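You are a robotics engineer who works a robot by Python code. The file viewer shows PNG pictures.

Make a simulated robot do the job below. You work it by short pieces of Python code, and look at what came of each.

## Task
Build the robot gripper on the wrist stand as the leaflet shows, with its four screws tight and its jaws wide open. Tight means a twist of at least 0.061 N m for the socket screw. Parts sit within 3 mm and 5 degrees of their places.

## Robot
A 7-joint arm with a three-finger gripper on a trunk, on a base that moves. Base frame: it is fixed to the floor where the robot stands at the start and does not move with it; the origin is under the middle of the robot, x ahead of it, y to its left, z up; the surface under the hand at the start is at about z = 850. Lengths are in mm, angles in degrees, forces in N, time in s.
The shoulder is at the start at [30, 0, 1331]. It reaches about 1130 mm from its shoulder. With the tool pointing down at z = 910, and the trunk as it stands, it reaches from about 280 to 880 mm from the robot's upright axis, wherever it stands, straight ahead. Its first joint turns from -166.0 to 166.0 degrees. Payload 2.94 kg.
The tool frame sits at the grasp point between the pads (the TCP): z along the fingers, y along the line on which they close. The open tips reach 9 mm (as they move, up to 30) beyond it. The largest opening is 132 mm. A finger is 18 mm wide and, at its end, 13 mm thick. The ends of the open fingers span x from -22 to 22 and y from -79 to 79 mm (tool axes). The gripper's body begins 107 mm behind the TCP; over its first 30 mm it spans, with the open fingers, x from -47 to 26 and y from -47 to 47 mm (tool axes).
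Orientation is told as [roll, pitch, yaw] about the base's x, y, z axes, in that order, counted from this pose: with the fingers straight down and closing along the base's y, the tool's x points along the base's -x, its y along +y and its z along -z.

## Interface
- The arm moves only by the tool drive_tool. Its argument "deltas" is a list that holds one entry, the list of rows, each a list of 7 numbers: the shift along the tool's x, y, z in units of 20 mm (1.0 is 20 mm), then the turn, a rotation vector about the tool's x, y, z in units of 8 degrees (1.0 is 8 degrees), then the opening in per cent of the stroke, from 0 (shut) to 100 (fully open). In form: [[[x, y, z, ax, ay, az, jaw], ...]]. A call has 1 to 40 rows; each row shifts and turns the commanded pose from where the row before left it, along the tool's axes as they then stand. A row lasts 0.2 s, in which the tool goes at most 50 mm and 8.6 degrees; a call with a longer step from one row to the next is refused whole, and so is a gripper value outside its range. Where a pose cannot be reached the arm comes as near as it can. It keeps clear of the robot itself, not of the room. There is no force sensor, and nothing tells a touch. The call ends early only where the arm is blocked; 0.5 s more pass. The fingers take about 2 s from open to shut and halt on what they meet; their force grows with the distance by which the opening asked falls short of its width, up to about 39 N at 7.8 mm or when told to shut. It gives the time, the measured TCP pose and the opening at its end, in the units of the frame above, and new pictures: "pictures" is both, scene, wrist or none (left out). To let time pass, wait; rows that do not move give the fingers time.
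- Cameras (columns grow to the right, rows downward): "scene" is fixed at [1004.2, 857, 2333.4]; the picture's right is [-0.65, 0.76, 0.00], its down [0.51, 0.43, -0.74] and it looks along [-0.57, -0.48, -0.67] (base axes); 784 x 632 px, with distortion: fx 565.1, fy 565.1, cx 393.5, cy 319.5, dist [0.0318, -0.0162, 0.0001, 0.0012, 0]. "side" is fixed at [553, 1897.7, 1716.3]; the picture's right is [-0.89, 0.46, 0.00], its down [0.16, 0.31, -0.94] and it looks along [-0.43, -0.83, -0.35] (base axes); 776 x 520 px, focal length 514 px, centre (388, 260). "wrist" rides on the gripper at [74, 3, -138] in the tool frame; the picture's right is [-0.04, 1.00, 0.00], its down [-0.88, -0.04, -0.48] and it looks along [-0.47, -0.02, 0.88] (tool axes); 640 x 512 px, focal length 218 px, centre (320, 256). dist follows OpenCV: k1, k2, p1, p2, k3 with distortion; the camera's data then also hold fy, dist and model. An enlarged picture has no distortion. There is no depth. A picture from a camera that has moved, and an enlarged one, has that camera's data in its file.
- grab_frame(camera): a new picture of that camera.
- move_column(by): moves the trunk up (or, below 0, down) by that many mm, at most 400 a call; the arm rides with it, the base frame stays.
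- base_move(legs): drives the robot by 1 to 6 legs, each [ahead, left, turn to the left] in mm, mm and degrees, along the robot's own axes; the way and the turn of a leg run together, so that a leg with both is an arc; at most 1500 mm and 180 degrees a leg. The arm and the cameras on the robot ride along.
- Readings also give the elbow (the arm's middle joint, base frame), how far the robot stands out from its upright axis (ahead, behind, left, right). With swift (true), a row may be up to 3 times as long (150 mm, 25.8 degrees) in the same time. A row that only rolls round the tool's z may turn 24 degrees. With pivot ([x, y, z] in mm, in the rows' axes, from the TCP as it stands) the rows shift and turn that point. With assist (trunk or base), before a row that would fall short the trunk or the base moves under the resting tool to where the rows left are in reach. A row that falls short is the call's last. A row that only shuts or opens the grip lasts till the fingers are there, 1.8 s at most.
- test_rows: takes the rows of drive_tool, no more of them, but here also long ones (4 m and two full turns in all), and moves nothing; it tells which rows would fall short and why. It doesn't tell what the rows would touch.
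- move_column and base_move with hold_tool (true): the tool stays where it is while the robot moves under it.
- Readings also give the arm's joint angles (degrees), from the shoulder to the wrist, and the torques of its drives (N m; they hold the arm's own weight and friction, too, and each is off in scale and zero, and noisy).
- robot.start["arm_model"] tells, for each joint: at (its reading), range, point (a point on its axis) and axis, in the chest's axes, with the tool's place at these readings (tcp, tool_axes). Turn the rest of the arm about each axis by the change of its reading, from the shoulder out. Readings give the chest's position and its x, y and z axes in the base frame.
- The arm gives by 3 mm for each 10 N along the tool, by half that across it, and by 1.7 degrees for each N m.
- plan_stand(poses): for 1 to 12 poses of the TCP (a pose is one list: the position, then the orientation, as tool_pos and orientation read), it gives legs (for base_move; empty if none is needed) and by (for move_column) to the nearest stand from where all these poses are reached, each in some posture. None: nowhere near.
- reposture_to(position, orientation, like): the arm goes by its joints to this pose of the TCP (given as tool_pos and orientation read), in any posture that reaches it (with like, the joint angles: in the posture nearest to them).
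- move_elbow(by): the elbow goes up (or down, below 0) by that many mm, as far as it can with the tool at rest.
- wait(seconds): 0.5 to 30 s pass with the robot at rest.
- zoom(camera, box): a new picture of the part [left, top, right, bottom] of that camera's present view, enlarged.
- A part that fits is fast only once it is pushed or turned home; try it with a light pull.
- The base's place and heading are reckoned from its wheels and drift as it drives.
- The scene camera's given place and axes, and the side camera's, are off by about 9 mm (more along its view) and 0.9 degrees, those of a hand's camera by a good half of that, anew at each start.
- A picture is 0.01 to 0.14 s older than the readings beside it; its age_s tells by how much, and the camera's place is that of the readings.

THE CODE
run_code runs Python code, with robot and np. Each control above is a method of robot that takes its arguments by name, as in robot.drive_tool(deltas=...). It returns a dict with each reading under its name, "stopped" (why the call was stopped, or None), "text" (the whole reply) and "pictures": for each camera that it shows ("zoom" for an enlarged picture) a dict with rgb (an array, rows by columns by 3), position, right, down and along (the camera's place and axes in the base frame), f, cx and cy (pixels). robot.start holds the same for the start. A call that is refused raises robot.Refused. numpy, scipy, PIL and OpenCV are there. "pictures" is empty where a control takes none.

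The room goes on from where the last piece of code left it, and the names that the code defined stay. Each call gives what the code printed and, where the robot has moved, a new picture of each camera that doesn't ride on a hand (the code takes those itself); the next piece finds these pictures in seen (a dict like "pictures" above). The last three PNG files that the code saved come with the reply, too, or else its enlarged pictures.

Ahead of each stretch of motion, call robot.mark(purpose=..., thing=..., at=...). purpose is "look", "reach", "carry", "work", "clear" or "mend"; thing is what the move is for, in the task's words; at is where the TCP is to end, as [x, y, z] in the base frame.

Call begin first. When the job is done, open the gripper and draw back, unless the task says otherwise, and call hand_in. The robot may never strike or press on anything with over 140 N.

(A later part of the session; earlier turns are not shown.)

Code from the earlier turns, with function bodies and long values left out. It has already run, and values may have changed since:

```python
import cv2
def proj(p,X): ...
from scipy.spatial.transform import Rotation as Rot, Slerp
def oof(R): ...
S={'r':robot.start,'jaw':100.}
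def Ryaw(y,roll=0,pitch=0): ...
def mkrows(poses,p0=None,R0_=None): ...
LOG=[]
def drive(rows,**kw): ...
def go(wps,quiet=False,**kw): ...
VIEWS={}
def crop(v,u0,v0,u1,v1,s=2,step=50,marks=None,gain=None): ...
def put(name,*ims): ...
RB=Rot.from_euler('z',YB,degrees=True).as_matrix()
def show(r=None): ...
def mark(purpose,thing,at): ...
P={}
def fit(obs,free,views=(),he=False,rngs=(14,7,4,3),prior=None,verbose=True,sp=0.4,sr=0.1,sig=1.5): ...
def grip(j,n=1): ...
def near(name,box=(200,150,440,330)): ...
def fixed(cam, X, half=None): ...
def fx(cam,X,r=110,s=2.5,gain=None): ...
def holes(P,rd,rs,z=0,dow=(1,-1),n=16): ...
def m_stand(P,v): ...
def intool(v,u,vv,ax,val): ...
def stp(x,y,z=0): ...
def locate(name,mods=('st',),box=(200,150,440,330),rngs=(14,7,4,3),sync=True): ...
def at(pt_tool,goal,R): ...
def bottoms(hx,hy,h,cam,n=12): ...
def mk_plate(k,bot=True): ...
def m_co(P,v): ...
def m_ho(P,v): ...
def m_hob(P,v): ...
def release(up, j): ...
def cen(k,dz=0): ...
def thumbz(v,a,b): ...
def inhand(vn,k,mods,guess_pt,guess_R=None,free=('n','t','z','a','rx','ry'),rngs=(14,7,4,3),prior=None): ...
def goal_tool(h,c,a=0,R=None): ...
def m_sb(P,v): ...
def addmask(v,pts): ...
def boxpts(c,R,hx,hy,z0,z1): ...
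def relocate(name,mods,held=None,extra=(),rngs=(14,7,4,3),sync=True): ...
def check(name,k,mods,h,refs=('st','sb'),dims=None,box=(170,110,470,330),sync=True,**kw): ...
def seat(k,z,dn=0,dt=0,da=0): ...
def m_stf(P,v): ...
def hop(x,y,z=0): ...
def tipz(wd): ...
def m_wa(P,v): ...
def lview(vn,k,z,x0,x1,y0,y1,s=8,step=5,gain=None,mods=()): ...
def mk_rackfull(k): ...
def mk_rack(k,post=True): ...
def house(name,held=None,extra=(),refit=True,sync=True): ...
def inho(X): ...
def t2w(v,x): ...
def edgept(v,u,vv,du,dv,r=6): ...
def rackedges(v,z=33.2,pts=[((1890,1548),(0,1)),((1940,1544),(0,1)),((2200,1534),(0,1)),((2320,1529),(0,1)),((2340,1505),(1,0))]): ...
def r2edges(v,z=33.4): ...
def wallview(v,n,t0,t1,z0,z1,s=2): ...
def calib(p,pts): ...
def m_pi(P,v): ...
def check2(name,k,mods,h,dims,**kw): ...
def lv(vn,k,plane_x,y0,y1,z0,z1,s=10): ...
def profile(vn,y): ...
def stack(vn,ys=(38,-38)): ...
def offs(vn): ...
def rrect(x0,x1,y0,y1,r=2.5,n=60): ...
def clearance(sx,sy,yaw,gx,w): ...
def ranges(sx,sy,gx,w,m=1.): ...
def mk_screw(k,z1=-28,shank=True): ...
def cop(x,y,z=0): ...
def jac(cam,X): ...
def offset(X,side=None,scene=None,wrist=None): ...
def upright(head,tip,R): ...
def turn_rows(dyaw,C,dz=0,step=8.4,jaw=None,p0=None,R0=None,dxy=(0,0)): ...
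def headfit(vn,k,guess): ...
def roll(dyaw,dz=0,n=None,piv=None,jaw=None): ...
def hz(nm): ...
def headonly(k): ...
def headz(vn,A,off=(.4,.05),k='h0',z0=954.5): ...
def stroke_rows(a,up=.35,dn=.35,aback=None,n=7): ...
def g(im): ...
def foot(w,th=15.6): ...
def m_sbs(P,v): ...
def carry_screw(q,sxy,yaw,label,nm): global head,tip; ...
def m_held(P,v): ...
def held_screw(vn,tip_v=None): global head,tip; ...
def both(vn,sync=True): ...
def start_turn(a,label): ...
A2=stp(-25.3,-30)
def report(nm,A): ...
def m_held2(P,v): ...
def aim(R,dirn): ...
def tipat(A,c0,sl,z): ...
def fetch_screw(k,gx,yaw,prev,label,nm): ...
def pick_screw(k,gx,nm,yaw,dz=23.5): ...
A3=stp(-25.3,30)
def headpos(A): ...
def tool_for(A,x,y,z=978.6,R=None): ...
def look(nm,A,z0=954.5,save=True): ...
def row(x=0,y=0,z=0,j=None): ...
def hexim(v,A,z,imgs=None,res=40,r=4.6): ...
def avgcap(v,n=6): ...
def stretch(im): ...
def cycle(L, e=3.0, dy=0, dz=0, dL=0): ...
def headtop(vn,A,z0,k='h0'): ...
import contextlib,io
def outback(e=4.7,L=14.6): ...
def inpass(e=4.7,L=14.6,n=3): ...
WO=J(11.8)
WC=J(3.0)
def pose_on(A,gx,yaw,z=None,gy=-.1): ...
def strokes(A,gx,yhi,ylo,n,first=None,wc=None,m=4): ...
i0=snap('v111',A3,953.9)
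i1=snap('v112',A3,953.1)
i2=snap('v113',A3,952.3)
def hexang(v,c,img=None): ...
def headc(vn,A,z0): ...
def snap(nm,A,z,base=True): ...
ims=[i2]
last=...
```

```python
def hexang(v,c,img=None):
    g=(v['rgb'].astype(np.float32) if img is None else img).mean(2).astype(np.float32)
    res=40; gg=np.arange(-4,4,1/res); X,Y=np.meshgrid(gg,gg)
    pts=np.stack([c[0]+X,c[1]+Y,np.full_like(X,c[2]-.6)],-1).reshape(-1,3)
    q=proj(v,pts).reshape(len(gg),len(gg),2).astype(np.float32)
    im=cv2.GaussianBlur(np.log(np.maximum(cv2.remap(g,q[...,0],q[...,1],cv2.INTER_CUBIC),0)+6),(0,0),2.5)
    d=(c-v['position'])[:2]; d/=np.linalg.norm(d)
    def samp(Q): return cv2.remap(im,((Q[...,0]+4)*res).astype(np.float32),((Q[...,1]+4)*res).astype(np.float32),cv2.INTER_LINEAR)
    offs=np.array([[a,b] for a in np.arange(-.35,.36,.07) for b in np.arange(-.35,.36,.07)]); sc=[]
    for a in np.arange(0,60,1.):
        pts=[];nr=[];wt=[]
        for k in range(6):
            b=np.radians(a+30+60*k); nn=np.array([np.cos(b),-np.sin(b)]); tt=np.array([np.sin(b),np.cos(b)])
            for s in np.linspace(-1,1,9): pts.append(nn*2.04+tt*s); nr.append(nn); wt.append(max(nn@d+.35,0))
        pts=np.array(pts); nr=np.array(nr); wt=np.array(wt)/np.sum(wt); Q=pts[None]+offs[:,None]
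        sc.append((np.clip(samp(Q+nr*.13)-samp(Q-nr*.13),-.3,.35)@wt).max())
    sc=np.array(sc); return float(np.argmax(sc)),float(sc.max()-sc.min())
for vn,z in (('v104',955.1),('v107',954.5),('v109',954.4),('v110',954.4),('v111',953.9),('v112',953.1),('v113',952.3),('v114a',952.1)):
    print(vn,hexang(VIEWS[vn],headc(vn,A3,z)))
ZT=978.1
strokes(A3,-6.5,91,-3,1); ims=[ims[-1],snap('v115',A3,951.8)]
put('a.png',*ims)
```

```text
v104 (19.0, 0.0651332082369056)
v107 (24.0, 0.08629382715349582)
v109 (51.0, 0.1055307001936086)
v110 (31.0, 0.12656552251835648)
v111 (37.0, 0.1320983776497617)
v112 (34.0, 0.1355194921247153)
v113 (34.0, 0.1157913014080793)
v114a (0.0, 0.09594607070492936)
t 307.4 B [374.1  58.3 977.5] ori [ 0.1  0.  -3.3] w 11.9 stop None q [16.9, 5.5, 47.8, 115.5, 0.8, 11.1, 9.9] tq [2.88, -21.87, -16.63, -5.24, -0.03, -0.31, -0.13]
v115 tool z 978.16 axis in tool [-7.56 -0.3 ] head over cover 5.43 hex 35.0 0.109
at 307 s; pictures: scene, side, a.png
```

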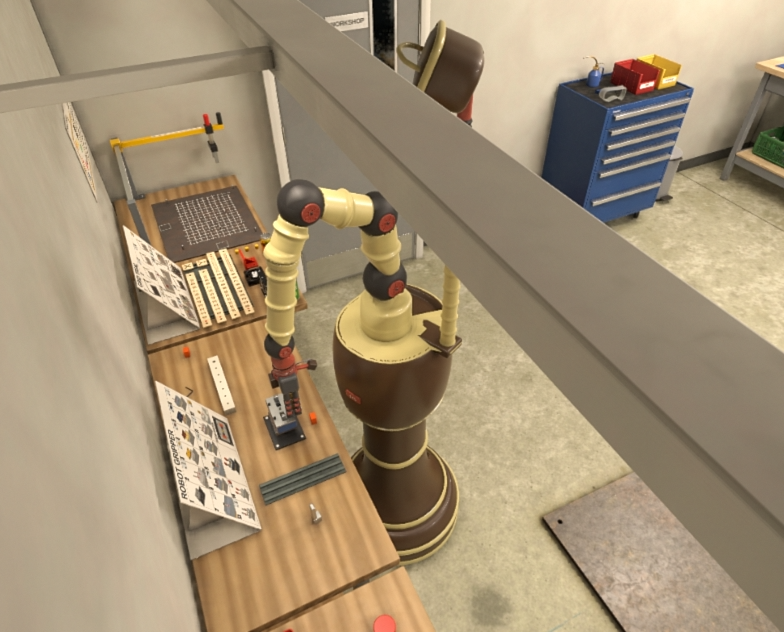

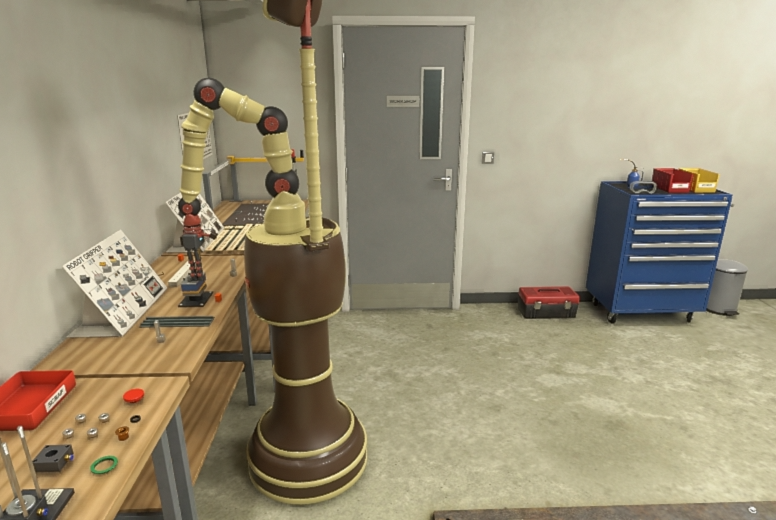

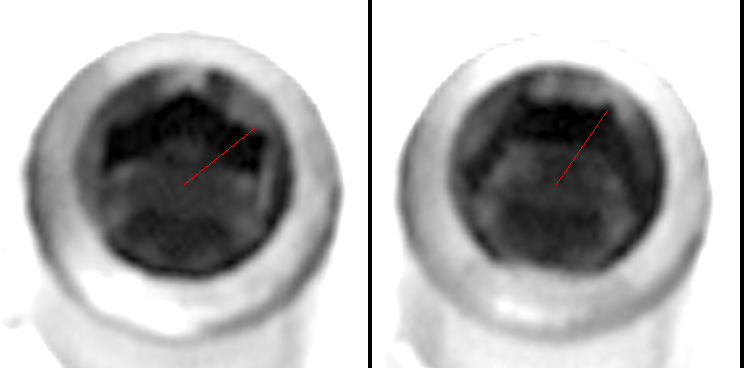

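```python
def singles(A,gx,yhi,ylo,last,nm,z,nmax=4,base=True,exp=31):
    ims=[]
    for k in range(nmax):
        strokes(A,gx,yhi,ylo,1); n_=nm+'abcdefg'[k]; ims.append(snap(n_,A,z,base))
        d=(VIEWS[n_]['hex']-last)%60; last=VIEWS[n_]['hex']; print('   step',d)
        if abs(d-exp)>9: break
    return ims,last
im2,last=singles(A3,-6.5,91,-3,35,'v116',951.7)
put('a.png',ims[-1],*im2)
```

```text
t 310.5 B [375.   59.8 978.4] ori [ 0.2  0.1 -3. ] w 11.6 stop None q [16.9, 5.8, 47.4, 115.5, 1.3, 11.2, 9.2] tq [2.61, -21.75, -16.34, -5.58, -0.01, -0.08, -0.18]
v116a tool z 978.24 axis in tool [-5.95 -0.63] head over cover 4.88 hex 3.0 0.094
   step 28.0
t 313.4 B [375.2  58.6 978.2] ori [-0.2  0.3 -3. ] w 12.0 stop None q [16.8, 5.3, 48.2, 115.0, -0.2, 11.6, 10.6] tq [2.63, -22.53, -16.6, -4.88, -0.01, -0.28, -0.13]
v116b tool z 977.72 axis in tool [-5.79  0.3 ] head over cover 5.11 hex 31.0 0.137
   step 28.0
t 316.6 B [374.7  59.5 977.7] ori [ 0.  -0.1 -3.1] w 11.5 stop None q [16.8, 5.6, 46.8, 116.4, 0.5, 11.1, 10.0] tq [2.3, -21.64, -15.95, -5.48, 0.03, -0.22, -0.08]
v116c tool z 978.40 axis in tool [-7.39  0.  ] head over cover 5.24 hex 54.0 0.08
   step 23.0
t 319.6 B [375.2  59.7 978. ] ori [-0.1 -0.2 -2.7] w 11.5 stop None q [16.7, 5.2, 47.2, 116.1, -0.2, 11.2, 10.5] tq [3.09, -21.61, -16.44, -5.45, 0.08, -0.15, -0.15]
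v116d tool z 978.37 axis in tool [-6.46 -0.47] head over cover 5.17 hex 59.0 0.101
   step 5.0
at 320 s; pictures: scene, side, a.png
```

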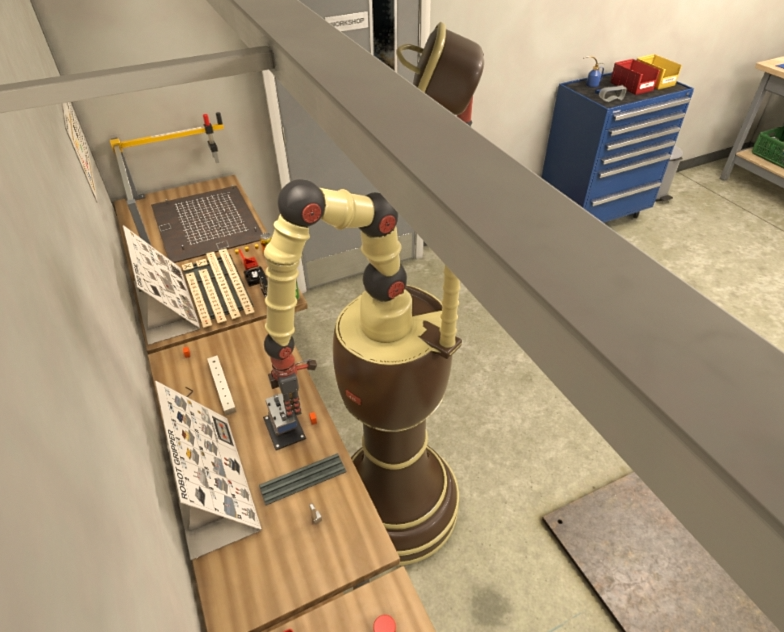

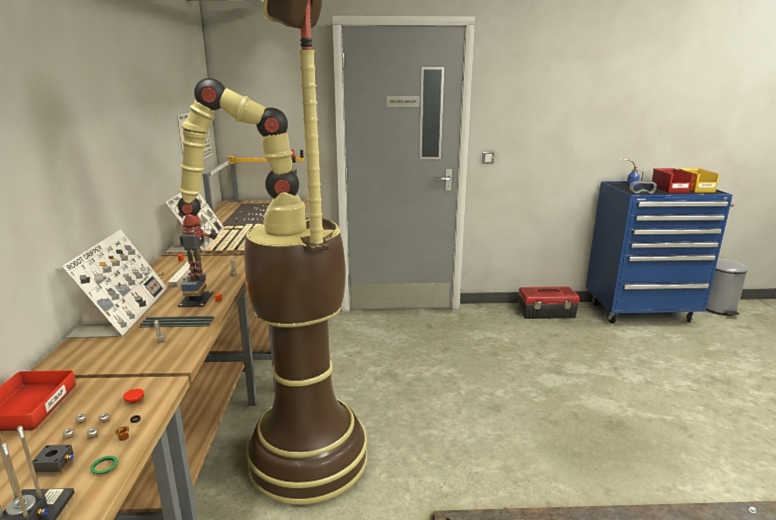

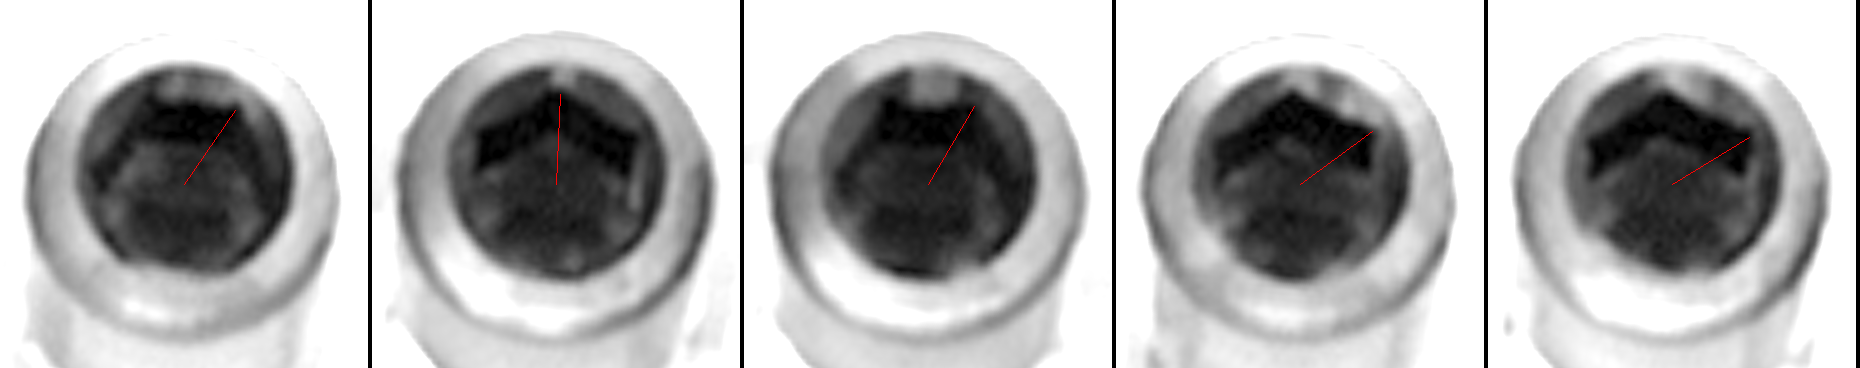

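```python
def tq(n=12):
    T=[]
    for i in range(n):
        r=robot.zoom(camera='side',box=[190,270,210,285]); 
        if 'joint torques' not in r: return np.array(S['r']['joint torques'])
        T.append(r['joint torques'])
    T=np.array(T); print('  tq',T.mean(0).round(3),'sd',T.std(0).round(3)[-1]); return T.mean(0)
def final(A,gx,ya,yb,back=True,m=4):
    p0,Ra=S['p'].copy(),S['R'].copy(); o=oof(Ra); q=Ra.T@(np.array([A[0],A[1],p0[2]-27])-p0); ps=[]
    mm=max(2,int(np.ceil(abs(ya-o[2])/22)))
    for i in range(1,mm+1):
        f=i/mm; R=Ryaw(o[2]+(ya-o[2])*f,o[0]*(1-f),o[1]*(1-f))
        p=at([q[0]+(gx-q[0])*f,q[1]+(-.1-q[1])*f,27.],A,R); p[2]=p0[2]+(ZT-p0[2])*f; ps.append((p,R,WO))
    ps.append((ps[-1][0],ps[-1][1],0.))
    for i in range(1,m+1): ps.append((*pose_on(A,gx,ya+(yb-ya)*i/m),0.))
    rows=[[0.]*6+[r[6]] if max(abs(x) for x in r[:6])<1e-7 else r for r in mkrows(ps)]
    drive(rows,swift=True); show(); return tq()
t0=tq()
t1=final(A3,-6.5,37,-3)
im=snap('v117',A3,951.7)
put('a.png',im2[-1],im)
```

```text
t 322.0 B [375.3  59.9 976.8] ori [-0.3  0.2 -3.2] w 7.1 stop None q [16.6, 5.5, 47.2, 115.7, -1.0, 11.7, 11.9] tq [3.04, -21.94, -16.13, -5.49, 0.06, -0.55, -0.1]
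v117 tool z 977.64 axis in tool [-6.47 -0.24] head over cover 4.96 hex 1.0 0.07
at 322 s; pictures: scene, side, a.png
```

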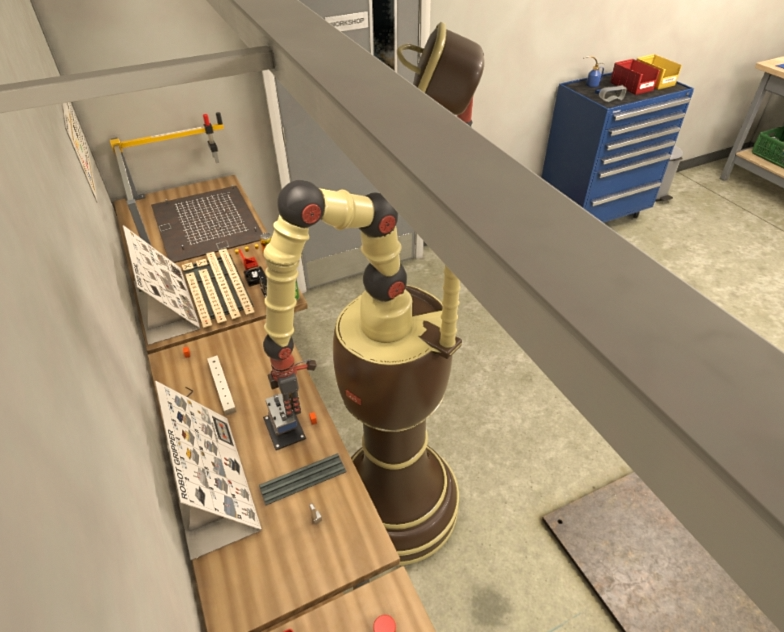

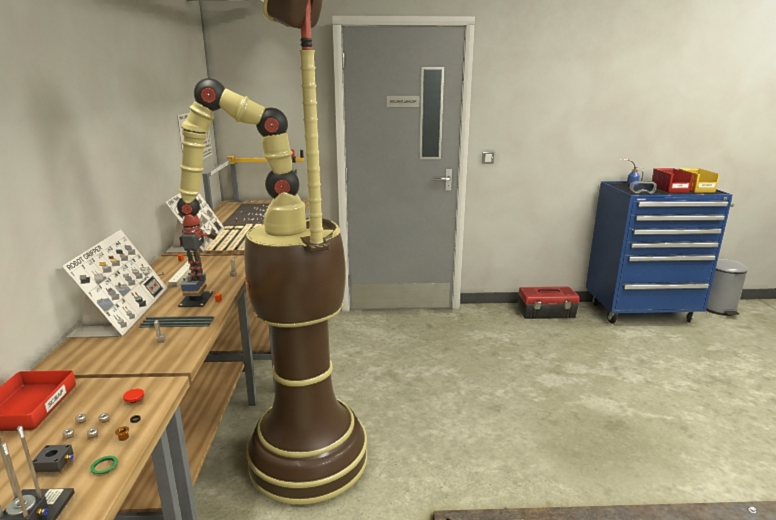

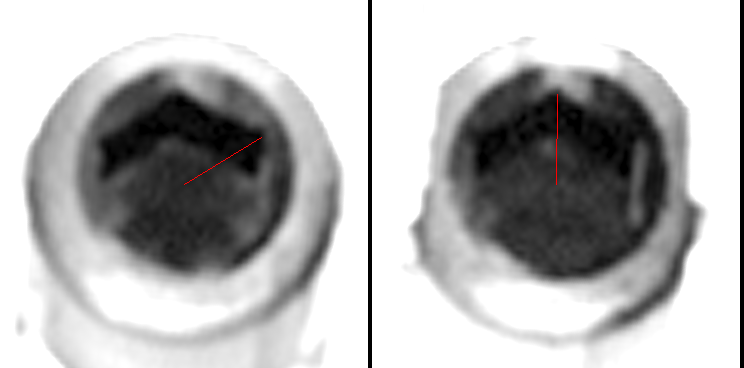

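```python
AM=robot.start['arm_model']; print({k:(v if k not in('joints',) else '...') for k,v in AM.items()} if isinstance(AM,dict) else type(AM))
print(S['r'].keys())
if isinstance(AM,dict) and 'joints' in AM: print(AM['joints'])
for i,l in enumerate(LOG[-24:]): print(i-24,l['clock'],l['gripper_width'],l['joint torques'])
```

```text
{'at': [87.79, 9.29, 33.43, 99.15, -0.01, 38.02, -87.78], 'range': [[-164.0, 164.0], [-84.0, 118.0], [-26.0, 95.0], [2.0, 147.0], [-164.0, 164.0], [-115.0, 115.0], [-172.0, 172.0]], 'point': [[29.3, 3.3, -176.9], [29.1, 3.8, 1.1], [30.4, -31.6, 221.9], [37.3, -213.3, 358.4], [41.8, -327.7, 280.5], [48.6, -501.5, 60.2], [48.7, -501.9, -9.8]], 'axis': [[0.0006, -0.0029, -1.0], [0.9993, 0.0386, 0.0005], [0.9993, 0.0386, 0.0005], [0.9993, 0.0386, 0.0005], [0.0244, -0.6193, -0.7848], [0.9992, 0.0388, 0.0004], [0.0006, -0.0047, -1.0]], 'slides': [False, False, False, False, False, False, False], 'tcp': [48.8, -502.8, -207.8], 'tool_axes': [[-1.0, 0.0, -0.0006], [0.0, 1.0, -0.0047], [0.0006, -0.0047, -1.0]]}
dict_keys(['stopped', 'text', 'clock', 'tool_pos', 'orientation', 'gripper_width', 'joint angles', 'joint torques', 'elbow', "joints allow a turn about the tool's z of", 'trunk travel left (down, up)', 'robot x, y, heading', 'stands out', 'chest position', 'chest axes', 'pictures'])
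-24 248.9 8.1 [2.52, -32.28, -20.13, -7.8, 0.03, -0.2, -0.15]
-23 252.9 7.5 [2.77, -19.86, -17.06, -7.19, 0.02, -0.11, -0.14]
-22 254.2 7.5 [3.06, -21.06, -17.59, -6.97, 0.01, -0.29, -0.07]
-21 256.0 7.5 [2.63, -20.8, -16.75, -5.63, 0.08, -0.25, -0.16]
-20 257.1 7.5 [2.97, -19.65, -15.38, -4.93, 0.04, -0.06, -0.11]
-19 258.7 7.5 [2.79, -20.82, -15.64, -5.0, 0.2, -0.49, -0.24]
-18 259.7 13.0 [2.38, -21.82, -16.94, -4.9, -0.08, -0.31, -0.11]
-17 260.8 13.0 [2.16, -20.97, -16.5, -5.27, 0.02, -0.32, -0.12]
-16 261.8 13.2 [3.9, -21.84, -17.04, -5.55, -0.12, -0.48, -0.07]
-15 266.2 13.2 [4.09, -21.55, -17.29, -5.99, -0.11, -0.59, -0.15]
-14 267.2 12.9 [3.14, -21.37, -16.55, -4.57, 0.1, -0.32, -0.17]
-13 268.5 14.1 [5.23, -21.46, -17.17, -6.77, -0.25, -0.87, -0.09]
-12 269.5 12.9 [2.21, -20.75, -16.45, -5.24, -0.03, -0.16, -0.17]
-11 271.3 12.9 [2.91, -21.51, -16.6, -4.74, 0.09, -0.29, -0.16]
-10 277.2 12.1 [2.86, -21.29, -16.67, -5.44, 0.11, -0.1, -0.17]
-9 289.2 12.1 [3.23, -22.23, -16.43, -4.89, 0.12, -0.29, -0.17]
-8 301.2 12.1 [2.66, -22.51, -16.61, -5.03, 0.1, -0.21, -0.17]
-7 304.4 11.6 [2.11, -21.41, -16.33, -5.5, 0.12, -0.31, -0.16]
-6 307.4 11.9 [2.88, -21.87, -16.63, -5.24, -0.03, -0.31, -0.13]
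-5 310.5 11.6 [2.61, -21.75, -16.34, -5.58, -0.01, -0.08, -0.18]
-4 313.4 12.0 [2.63, -22.53, -16.6, -4.88, -0.01, -0.28, -0.13]
-3 316.6 11.5 [2.3, -21.64, -15.95, -5.48, 0.03, -0.22, -0.08]
-2 319.6 11.5 [3.09, -21.61, -16.44, -5.45, 0.08, -0.15, -0.15]
-1 322.0 7.1 [3.04, -21.94, -16.13, -5.49, 0.06, -0.55, -0.1]
at 322 s; pictures: none, as the robot has not moved
```

```python
def kin(r):
    q=np.array(r['joint angles'])-np.array(AM['at']); pts=np.array(AM['point']); ax=np.array(AM['axis']); tcp=np.array(AM['tcp']); TA=np.array(AM['tool_axes']).T
    pts=pts.copy(); ax=ax.copy()
    for i in range(7):
        Q=Rot.from_rotvec(ax[i]*np.radians(q[i])).as_matrix()
        for j in range(i+1,7): pts[j]=pts[i]+Q@(pts[j]-pts[i]); ax[j]=Q@ax[j]
        tcp=pts[i]+Q@(tcp-pts[i]); TA=Q@TA
    C=np.array(r['chest axes']).T; c=np.array(r['chest position'])
    return (RB.T@(C@pts.T+c[:,None])).T,(RB.T@C@ax.T).T,RB.T@(C@tcp+c),RB.T@C@TA
def force(r,t0,pt=(0,0,27)):
    pts,ax,tcp,TA=kin(r); X=tcp+TA@np.array(pt,float)
    Jm=np.array([np.cross(ax[i],X-pts[i])/1000 for i in range(7)]); sd=np.array([.35,.5,.3,.3,.07,.1,.05])
    d=np.array(r['joint torques'])-t0; F,*_=np.linalg.lstsq(Jm/sd[:,None],d/sd,rcond=None)
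    cov=np.linalg.inv((Jm/sd[:,None]).T@(Jm/sd[:,None])); return F,np.sqrt(np.diag(cov)),(Jm@F-d)/sd
print(kin(LOG[-13])[2])
t0=np.mean([LOG[i]['joint torques'] for i in range(-10,-1)],0); print(t0)
for i in (-17,-16,-15,-14,-13,-12,-11,-1): print(i,*[x.round(1) for x in force(LOG[i],t0,(-8,6,27))])
```

```text
[372.24  59.27 980.  ]
[  2.71 -21.87 -16.44  -5.28   0.06  -0.22  -0.15]
-17 [ 0.3  0.9 -1.4] [0.3 0.9 1. ] [ 0.8 -1.2  0.9 -0.4  1.   0.  -0.7]
-16 [ 1.2 -3.5 -0.1] [0.3 0.8 1. ] [ 0.2 -0.6  0.6 -0.7  0.1  0.3 -0.9]
-15 [ 1.6 -3.5 -0.4] [0.3 0.8 1. ] [-0.2 -1.3  0.9 -0.2 -0.1 -0.1  0.8]
-14 [ 0.1 -0.6 -0.6] [0.3 0.9 1. ] [-0.7 -0.6  1.  -2.1 -1.   1.1  0.5]
-13 [ 3.  -6.5 -2.1] [0.3 0.8 1. ] [-0.2 -1.   0.4  0.8 -0.2 -0.6  0.2]
-12 [-0.1  0.5 -0.8] [0.3 0.9 1. ] [ 0.9 -1.7  1.   0.3  1.6 -0.4  0.3]
-11 [ 0.  -0.2 -0.3] [0.3 0.9 1. ] [-0.4 -0.5  0.8 -1.6 -0.6  0.8  0.3]
-1 [ 1.1 -0.5 -2.3] [0.3 0.8 1. ] [-0.3  1.1 -0.5 -0.6 -0.5  0.5 -0.8]
at 322 s; pictures: none, as the robot has not moved
```

```python
pa=S['p'].copy()
mark('work','socket screw 4',pa+[0,0,1])
drive([row(0,0,-2.2)]*3); show()
print(*[x.round(1) for x in force(S['r'],t0,(-6.5,0,27))])
im=snap('v118',A3,951.7); print(S['p']-pa)
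put('a.png',im,fx('side',cop(0,0,0),70,3))
```

```text
t 322.8 B [375.5  59.8 976.9] ori [-0.2  0.4 -3.1] w 7.1 stop None q [16.7, 5.2, 47.1, 116.0, -0.4, 11.9, 11.1] tq [2.84, -28.82, -21.55, -6.06, 0.13, 0.45, -0.06]
[-2.7 -0.1 20.9] [0.3 0.8 0.9] [-0.5  1.2 -0.7 -0.1 -1.   0.3 -1.7]
v118 tool z 977.76 axis in tool [-6.47 -0.13] head over cover 5.06 hex 1.0 0.117
[ 0.11 -0.11  0.12]
at 323 s; pictures: scene, side, a.png
```

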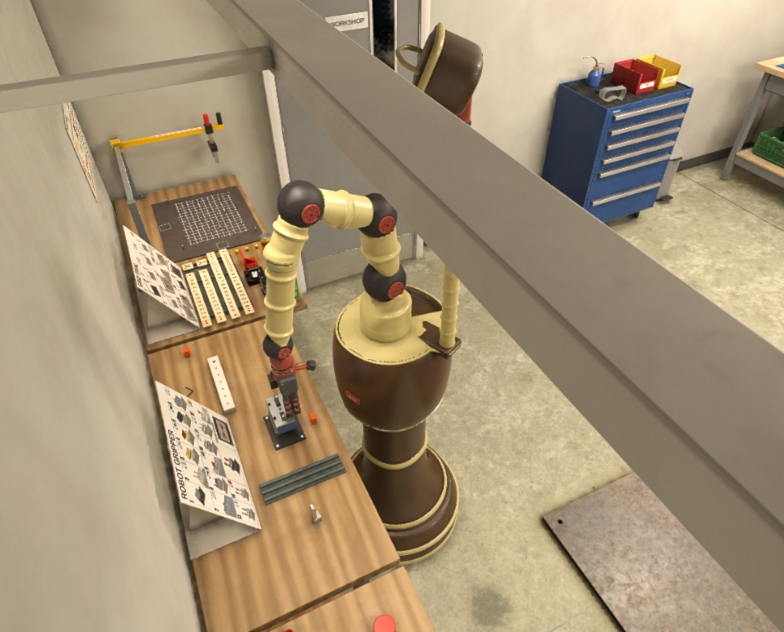

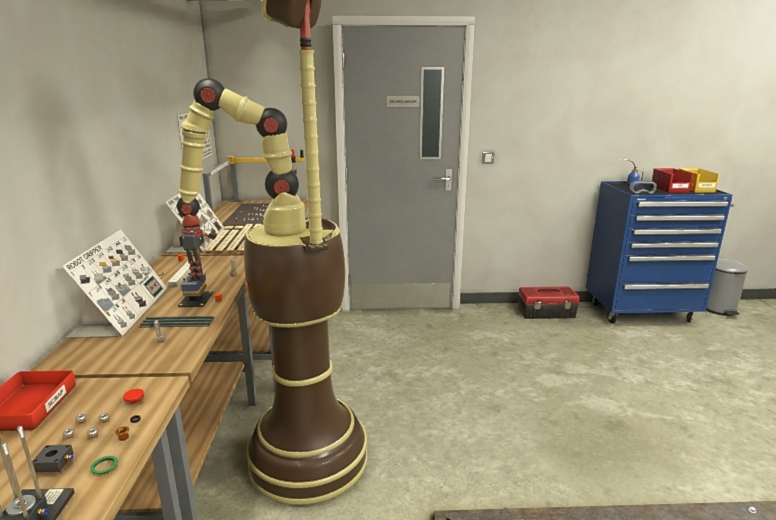

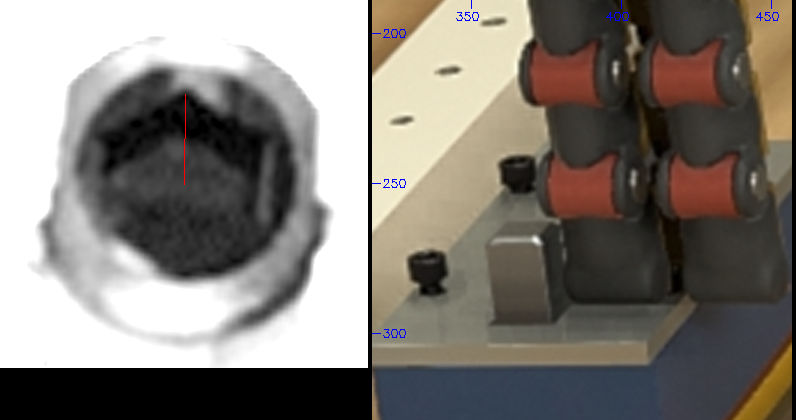

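```python
pa,Ra=S['p']+[0,0,6.6],S['R'].copy()
mark('clear','socket screw 4',pa+[0,0,6])
drive([row(0,0,2.5),row(j=WO)]); show(); S['p'],S['R']=pa+[0,0,-2.5],Ra
hp,hR=pose_on(A2,-6.5,3,z=989.5)
mark('reach','socket screw 3',pose_on(A2,-6.5,49)[0])
go([(pa+[0,0,7],Ra,10),(hp+[0,0,2],hR,25),(hp,hR,8)],v=25,blend=6)
im=snap('v119',A2,955.3)
v=VIEWS['v119']; put('a.png',im,crop(v,1600,1150,2300,1750,1,step=100))
```

```text
t 324.0 B [375.7  59.7 981.6] ori [-0.1 -0.2 -3.1] w 11.2 stop None q [16.8, 4.7, 47.1, 116.3, 0.2, 11.5, 10.4] tq [2.53, -21.99, -16.22, -5.24, -0.01, -0.31, -0.13]
t 325.5 B [374.7  -2.4 989.2] ori [-0.1 -0.5  3.3] w 11.2 stop None q [26.9, 3.5, 46.7, 117.2, 0.2, 12.0, -6.0] tq [2.24, -21.75, -16.2, -5.36, 0.07, -0.34, -0.19]
  err [-0.32 -1.25 -0.3 ] rows 6
v119 tool z 989.21 axis in tool [-5.68  0.84] head over cover 8.72 hex 33.0 0.109
at 326 s; pictures: scene, side, a.png
```

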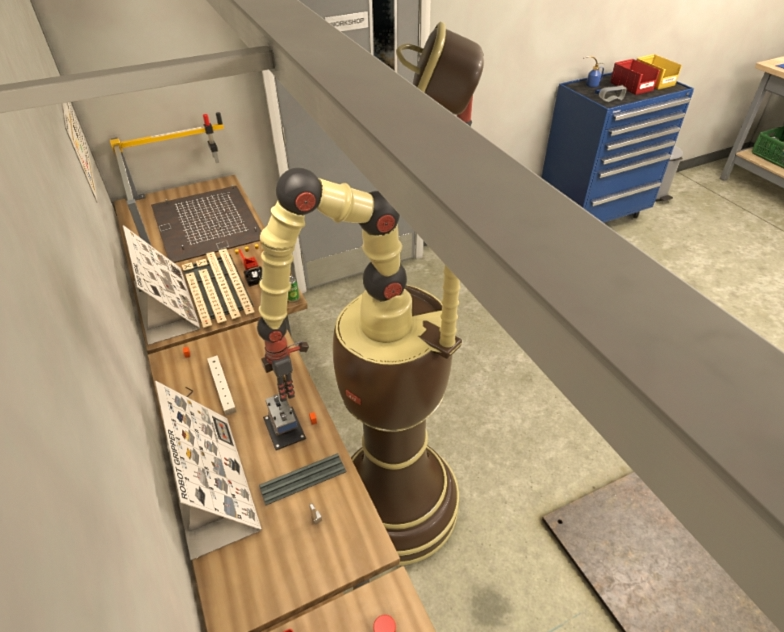

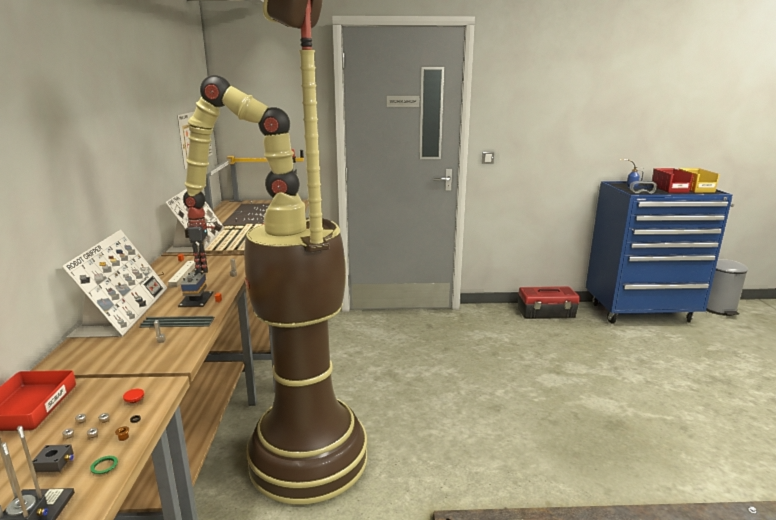

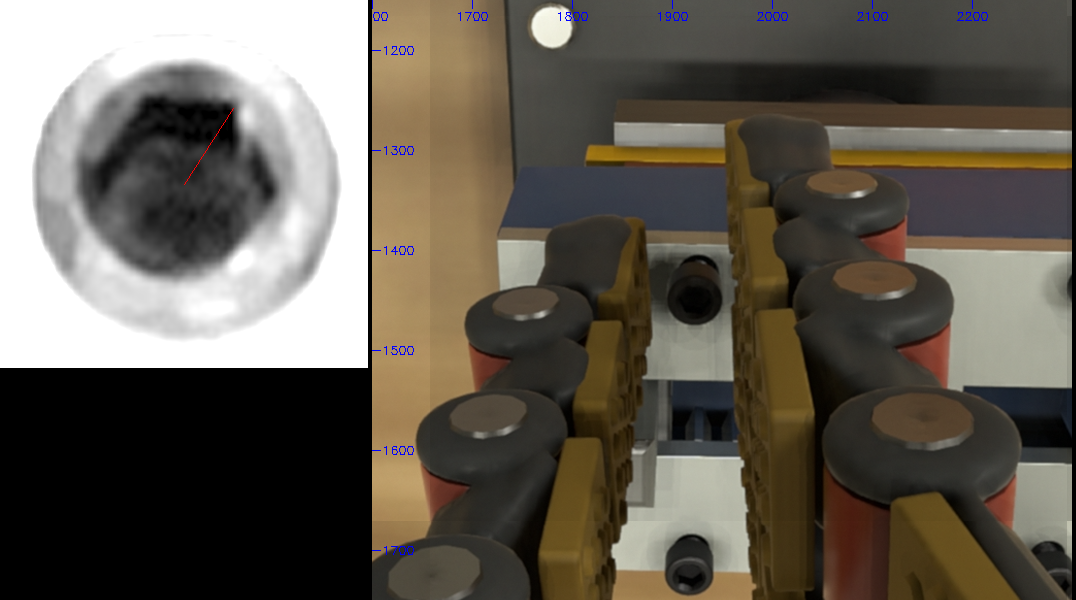

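```python
mark('work','socket screw 3',pose_on(A2,-6.5,-44)[0])
ZT=979.0
strokes(A2,-6.5,49,-44,4,first=4); i1=snap('v120',A2,954.6)
v=VIEWS['v120']; put('a.png',im,i1,crop(v,1650,1250,2250,1750,1,step=100))
```

```text
t 337.4 B [375.6   4.8 977.4] ori [ -0.3  -0.1 -44.5] w 11.4 stop None q [25.5, 3.8, 48.9, 115.2, -1.4, 12.1, 44.5] tq [2.85, -20.9, -16.74, -5.52, 0.07, -0.15, -0.12]
v120 tool z 979.35 axis in tool [-7.46 -0.03] head over cover 8.49 hex 36.0 0.05
at 337 s; pictures: scene, side, a.png
```

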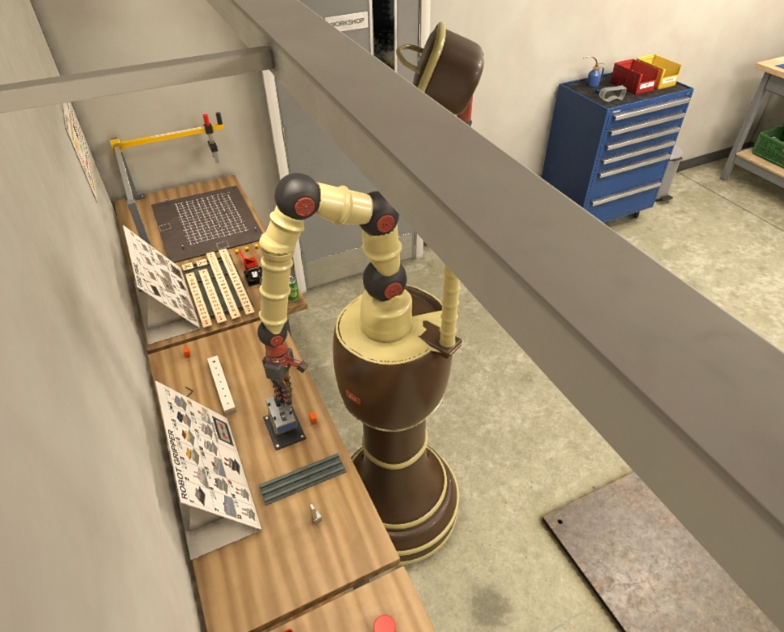

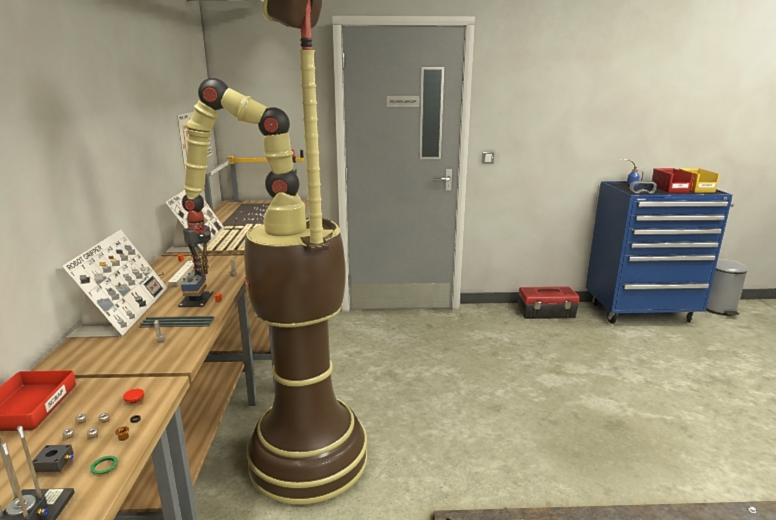

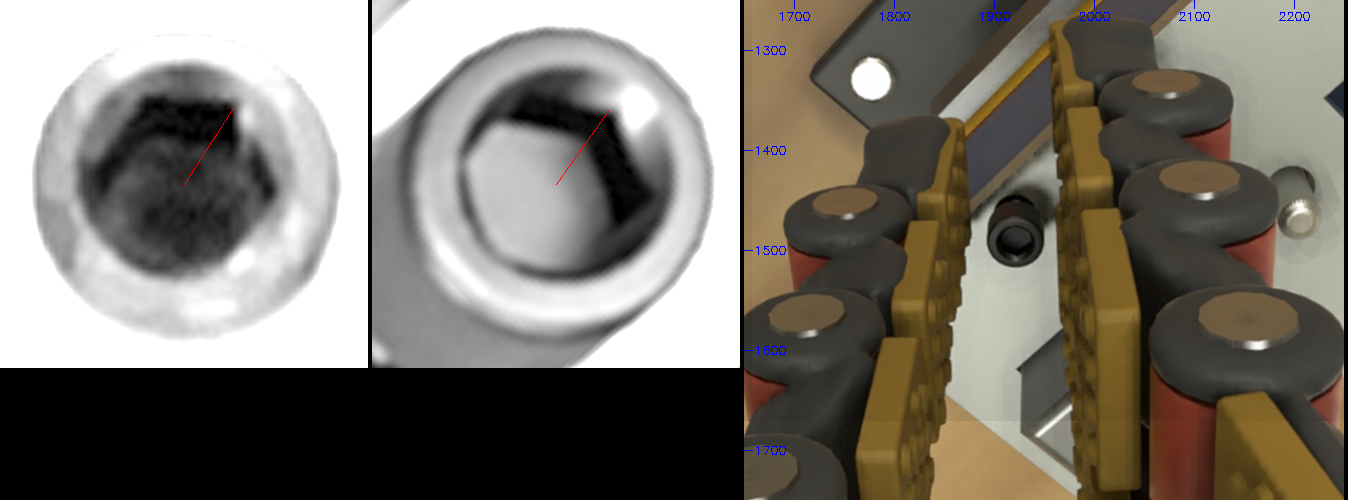

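```python
for vn,z in (('v95',955.4),('v96',955.4),('v119',955.3),('v120',955.)): headtop(vn,A2,z)
ims=[]
for vn in ('v96','v120'):
    v=VIEWS[vn]; u,w=proj(v,A2+[0,0,52]); ims.append(crop(v,u-50,w-55,u+50,w+55,5,step=50,gain=.5,marks=np.vstack([proj(v,cop(-25.3,-30)),proj(v,A2+[0,0,47.15])])))
put('a.png',*ims,fx('side',A2+[0,0,52],30,9))
```

```text
v95 head top over cover 8.82 side -0.08
v96 head top over cover 8.49 side -0.04
v119 head top over cover 8.72 side -0.53
v120 head top over cover 8.47 side 0.12
at 337 s; pictures: a.png
```

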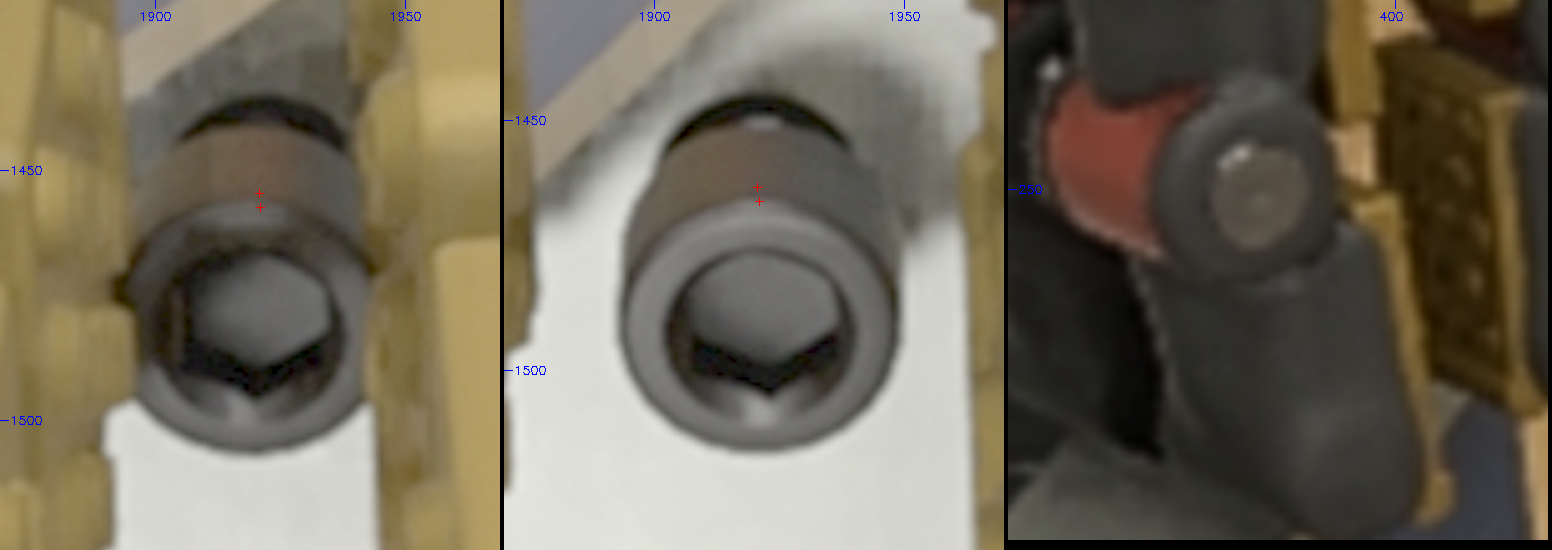

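```python
def strokes(A,gx,yhi,ylo,n,first=None,wc=None,m=4,press=0.):
    """n times: swing back open, grip, turn clockwise, let go"""
    wc=WC if wc is None else wc
    p0,Ra=S['p'].copy(),S['R'].copy(); o=oof(Ra); q=Ra.T@(np.array([A[0],A[1],p0[2]-27])-p0); ps=[]
    for s in range(n):
        if s==0:
            mm=max(1,int(np.ceil(abs(yhi-o[2])/24.5))) if first is None else first
            for i in range(1,mm+1):
                f=i/mm; R=Ryaw(o[2]+(yhi-o[2])*f,o[0]*(1-f),o[1]*(1-f)); g=min(1,f*1.5)
                p=at([q[0]+(gx-q[0])*g,q[1]+(-.1-q[1])*g,27.],A,R); p[2]=p0[2]+(ZT-p0[2])*f; ps.append((p,R,WO))
        else:
            for i in range(1,m+1): ps.append((*pose_on(A,gx,ylo+(yhi-ylo)*i/m,ZT-press*(1-i/m)),WO))
        ps.append((ps[-1][0],ps[-1][1],wc))
        for i in range(1,m+1): ps.append((*pose_on(A,gx,yhi+(ylo-yhi)*i/m,ZT-press),wc))
        ps.append((ps[-1][0],ps[-1][1],WO))
    rows=mkrows(ps)
    rows=[[0.]*6+[r[6]] if max(abs(x) for x in r[:6])<1e-7 else r for r in rows]
    drive(rows,swift=True); show()
ZT=980.2
strokes(A2,-6.5,49,-44,3,press=1.9); i1=snap('v121',A2,954.8); headtop('v121',A2,954.8)
v=VIEWS['v121']; u,w=proj(v,A2+[0,0,52]); put('a.png',ims[1],crop(v,u-50,w-55,u+50,w+55,5,step=50,gain=.5,marks=np.vstack([proj(v,cop(-25.3,-30)),proj(v,A2+[0,0,47.15])])))
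```

```text
t 346.1 B [377.4   4.  980.5] ori [  0.3  -0.4 -44. ] w 11.2 stop None q [25.7, 5.6, 45.3, 117.6, -0.3, 11.0, 42.7] tq [2.84, -21.24, -15.28, -5.07, 0.11, -0.68, -0.15]
v121 tool z 980.15 axis in tool [-6.07 -1.22] head over cover 7.71 hex 45.0 0.041
v121 head top over cover 7.71 side 0.08
at 346 s; pictures: scene, side, a.png
```

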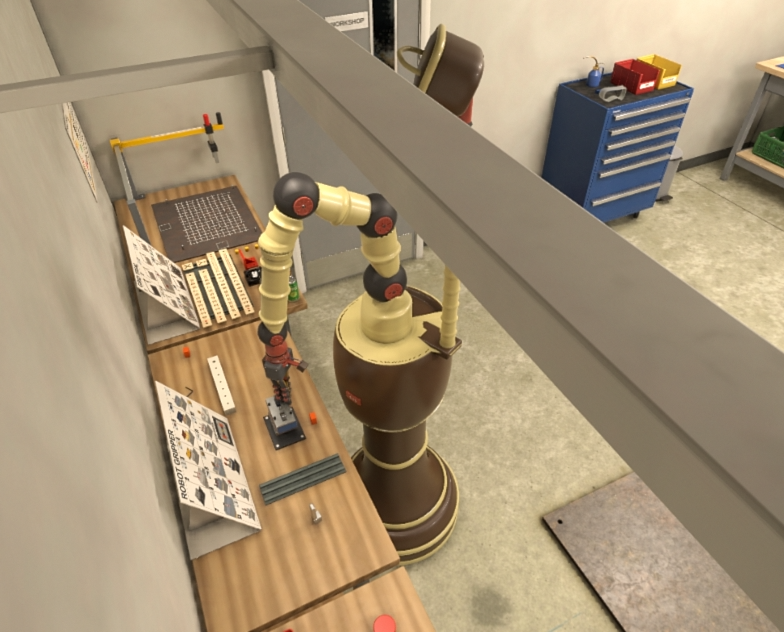

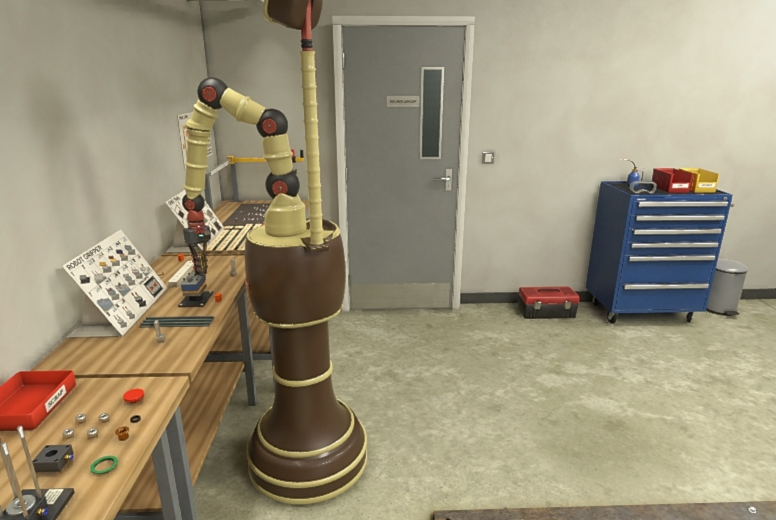

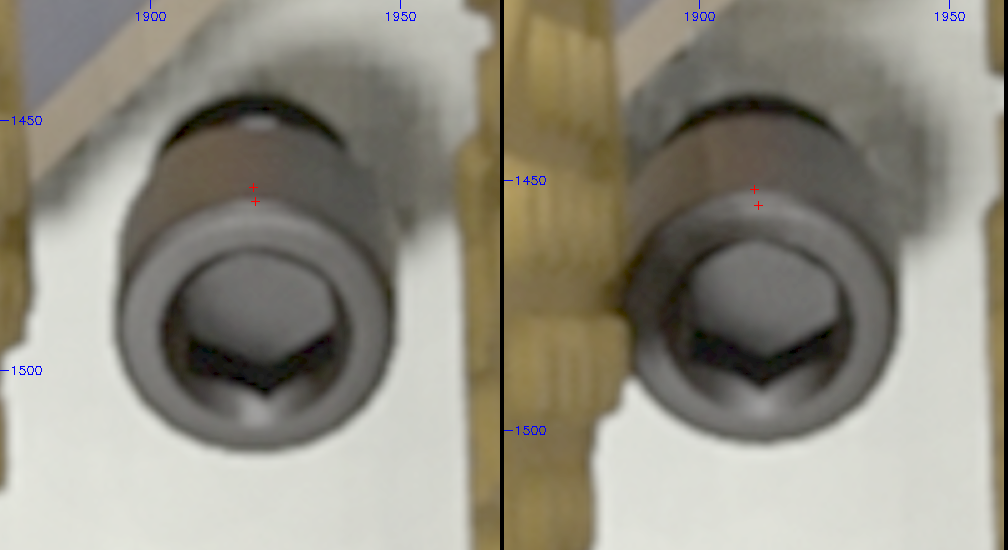

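```python
print(*[x.round(1) for x in force(S['r'],np.array([2.6,-21.3,-16.4,-5.4,.06,-.22,-.15]))])
def settle(A,gx,yaw,z,g=(.5,.5)):
    # plan from a blend of the commanded and the seen pose (the seen one carries backlash)
    p,R=pose_on(A,gx,yaw,z); e=S['p']-p; print('   off',e.round(2),(oof(S['R'])-[0,0,yaw]).round(2))
    o=oof(S['R']); S['p']=p+e*[g[0],g[0],g[1]]; S['R']=Ryaw(yaw+(o[2]-yaw)*.5,o[0]*.5,o[1]*.5)
settle(A2,-6.5,-44,978.3,(.8,.3))
ZT=978.6; ims=[]
for k,z in enumerate((953.6,952.8,952.)):
    if k==2: ZT=978.2
    strokes(A2,-6.5,49,-44,4); ims.append(snap('v122'+'abc'[k],A2,z)); settle(A2,-6.5,-44,ZT)
put('a.png',*ims)
```

```text
[ 1.1 -0.1 -4.7] [0.3 0.8 1. ] [-0.6  2.3 -0.8 -1.8 -0.8  1.4  0. ]
   off [0.93 0.55 1.85] [ 0.14 -0.33  0.1 ]
t 358.4 B [377.6   5.2 978.2] ori [  0.3  -0.1 -44. ] w 11.7 stop None q [26.0, 7.1, 43.7, 118.4, 1.0, 10.4, 41.3] tq [2.75, -21.89, -15.58, -4.84, 0.12, -0.36, -0.17]
v122a tool z 978.06 axis in tool [-6.15 -1.06] head over cover 6.99 hex 13.0 0.12
   off [ 0.86  0.39 -0.54] [ 0.18 -0.01  0.06]
t 370.3 B [377.3   3.2 976.8] ori [  0.1  -0.1 -43.8] w 11.7 stop None q [25.9, 6.2, 44.9, 117.7, 0.0, 11.0, 42.2] tq [2.2, -21.65, -16.09, -5.15, -0.03, -0.33, -0.12]
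v122b tool z 978.63 axis in tool [-5.71 -0.17] head over cover 6.64 hex 11.0 0.121
   off [ 0.67 -0.51  0.03] [-0.11  0.11  0.21]
t 381.6 B [376.5   4.7 977.1] ori [  0.2  -0.2 -44.2] w 11.7 stop None q [25.8, 6.2, 44.9, 117.8, 0.2, 10.6, 42.5] tq [2.3, -21.62, -15.95, -5.41, 0.16, -0.13, -0.21]
v122c tool z 978.29 axis in tool [-6.99 -0.63] head over cover 5.51 hex 11.0 0.124
   off [-0.03  0.76  0.09] [ 0.07 -0.13 -0.21]
at 382 s; pictures: scene, side, a.png
```

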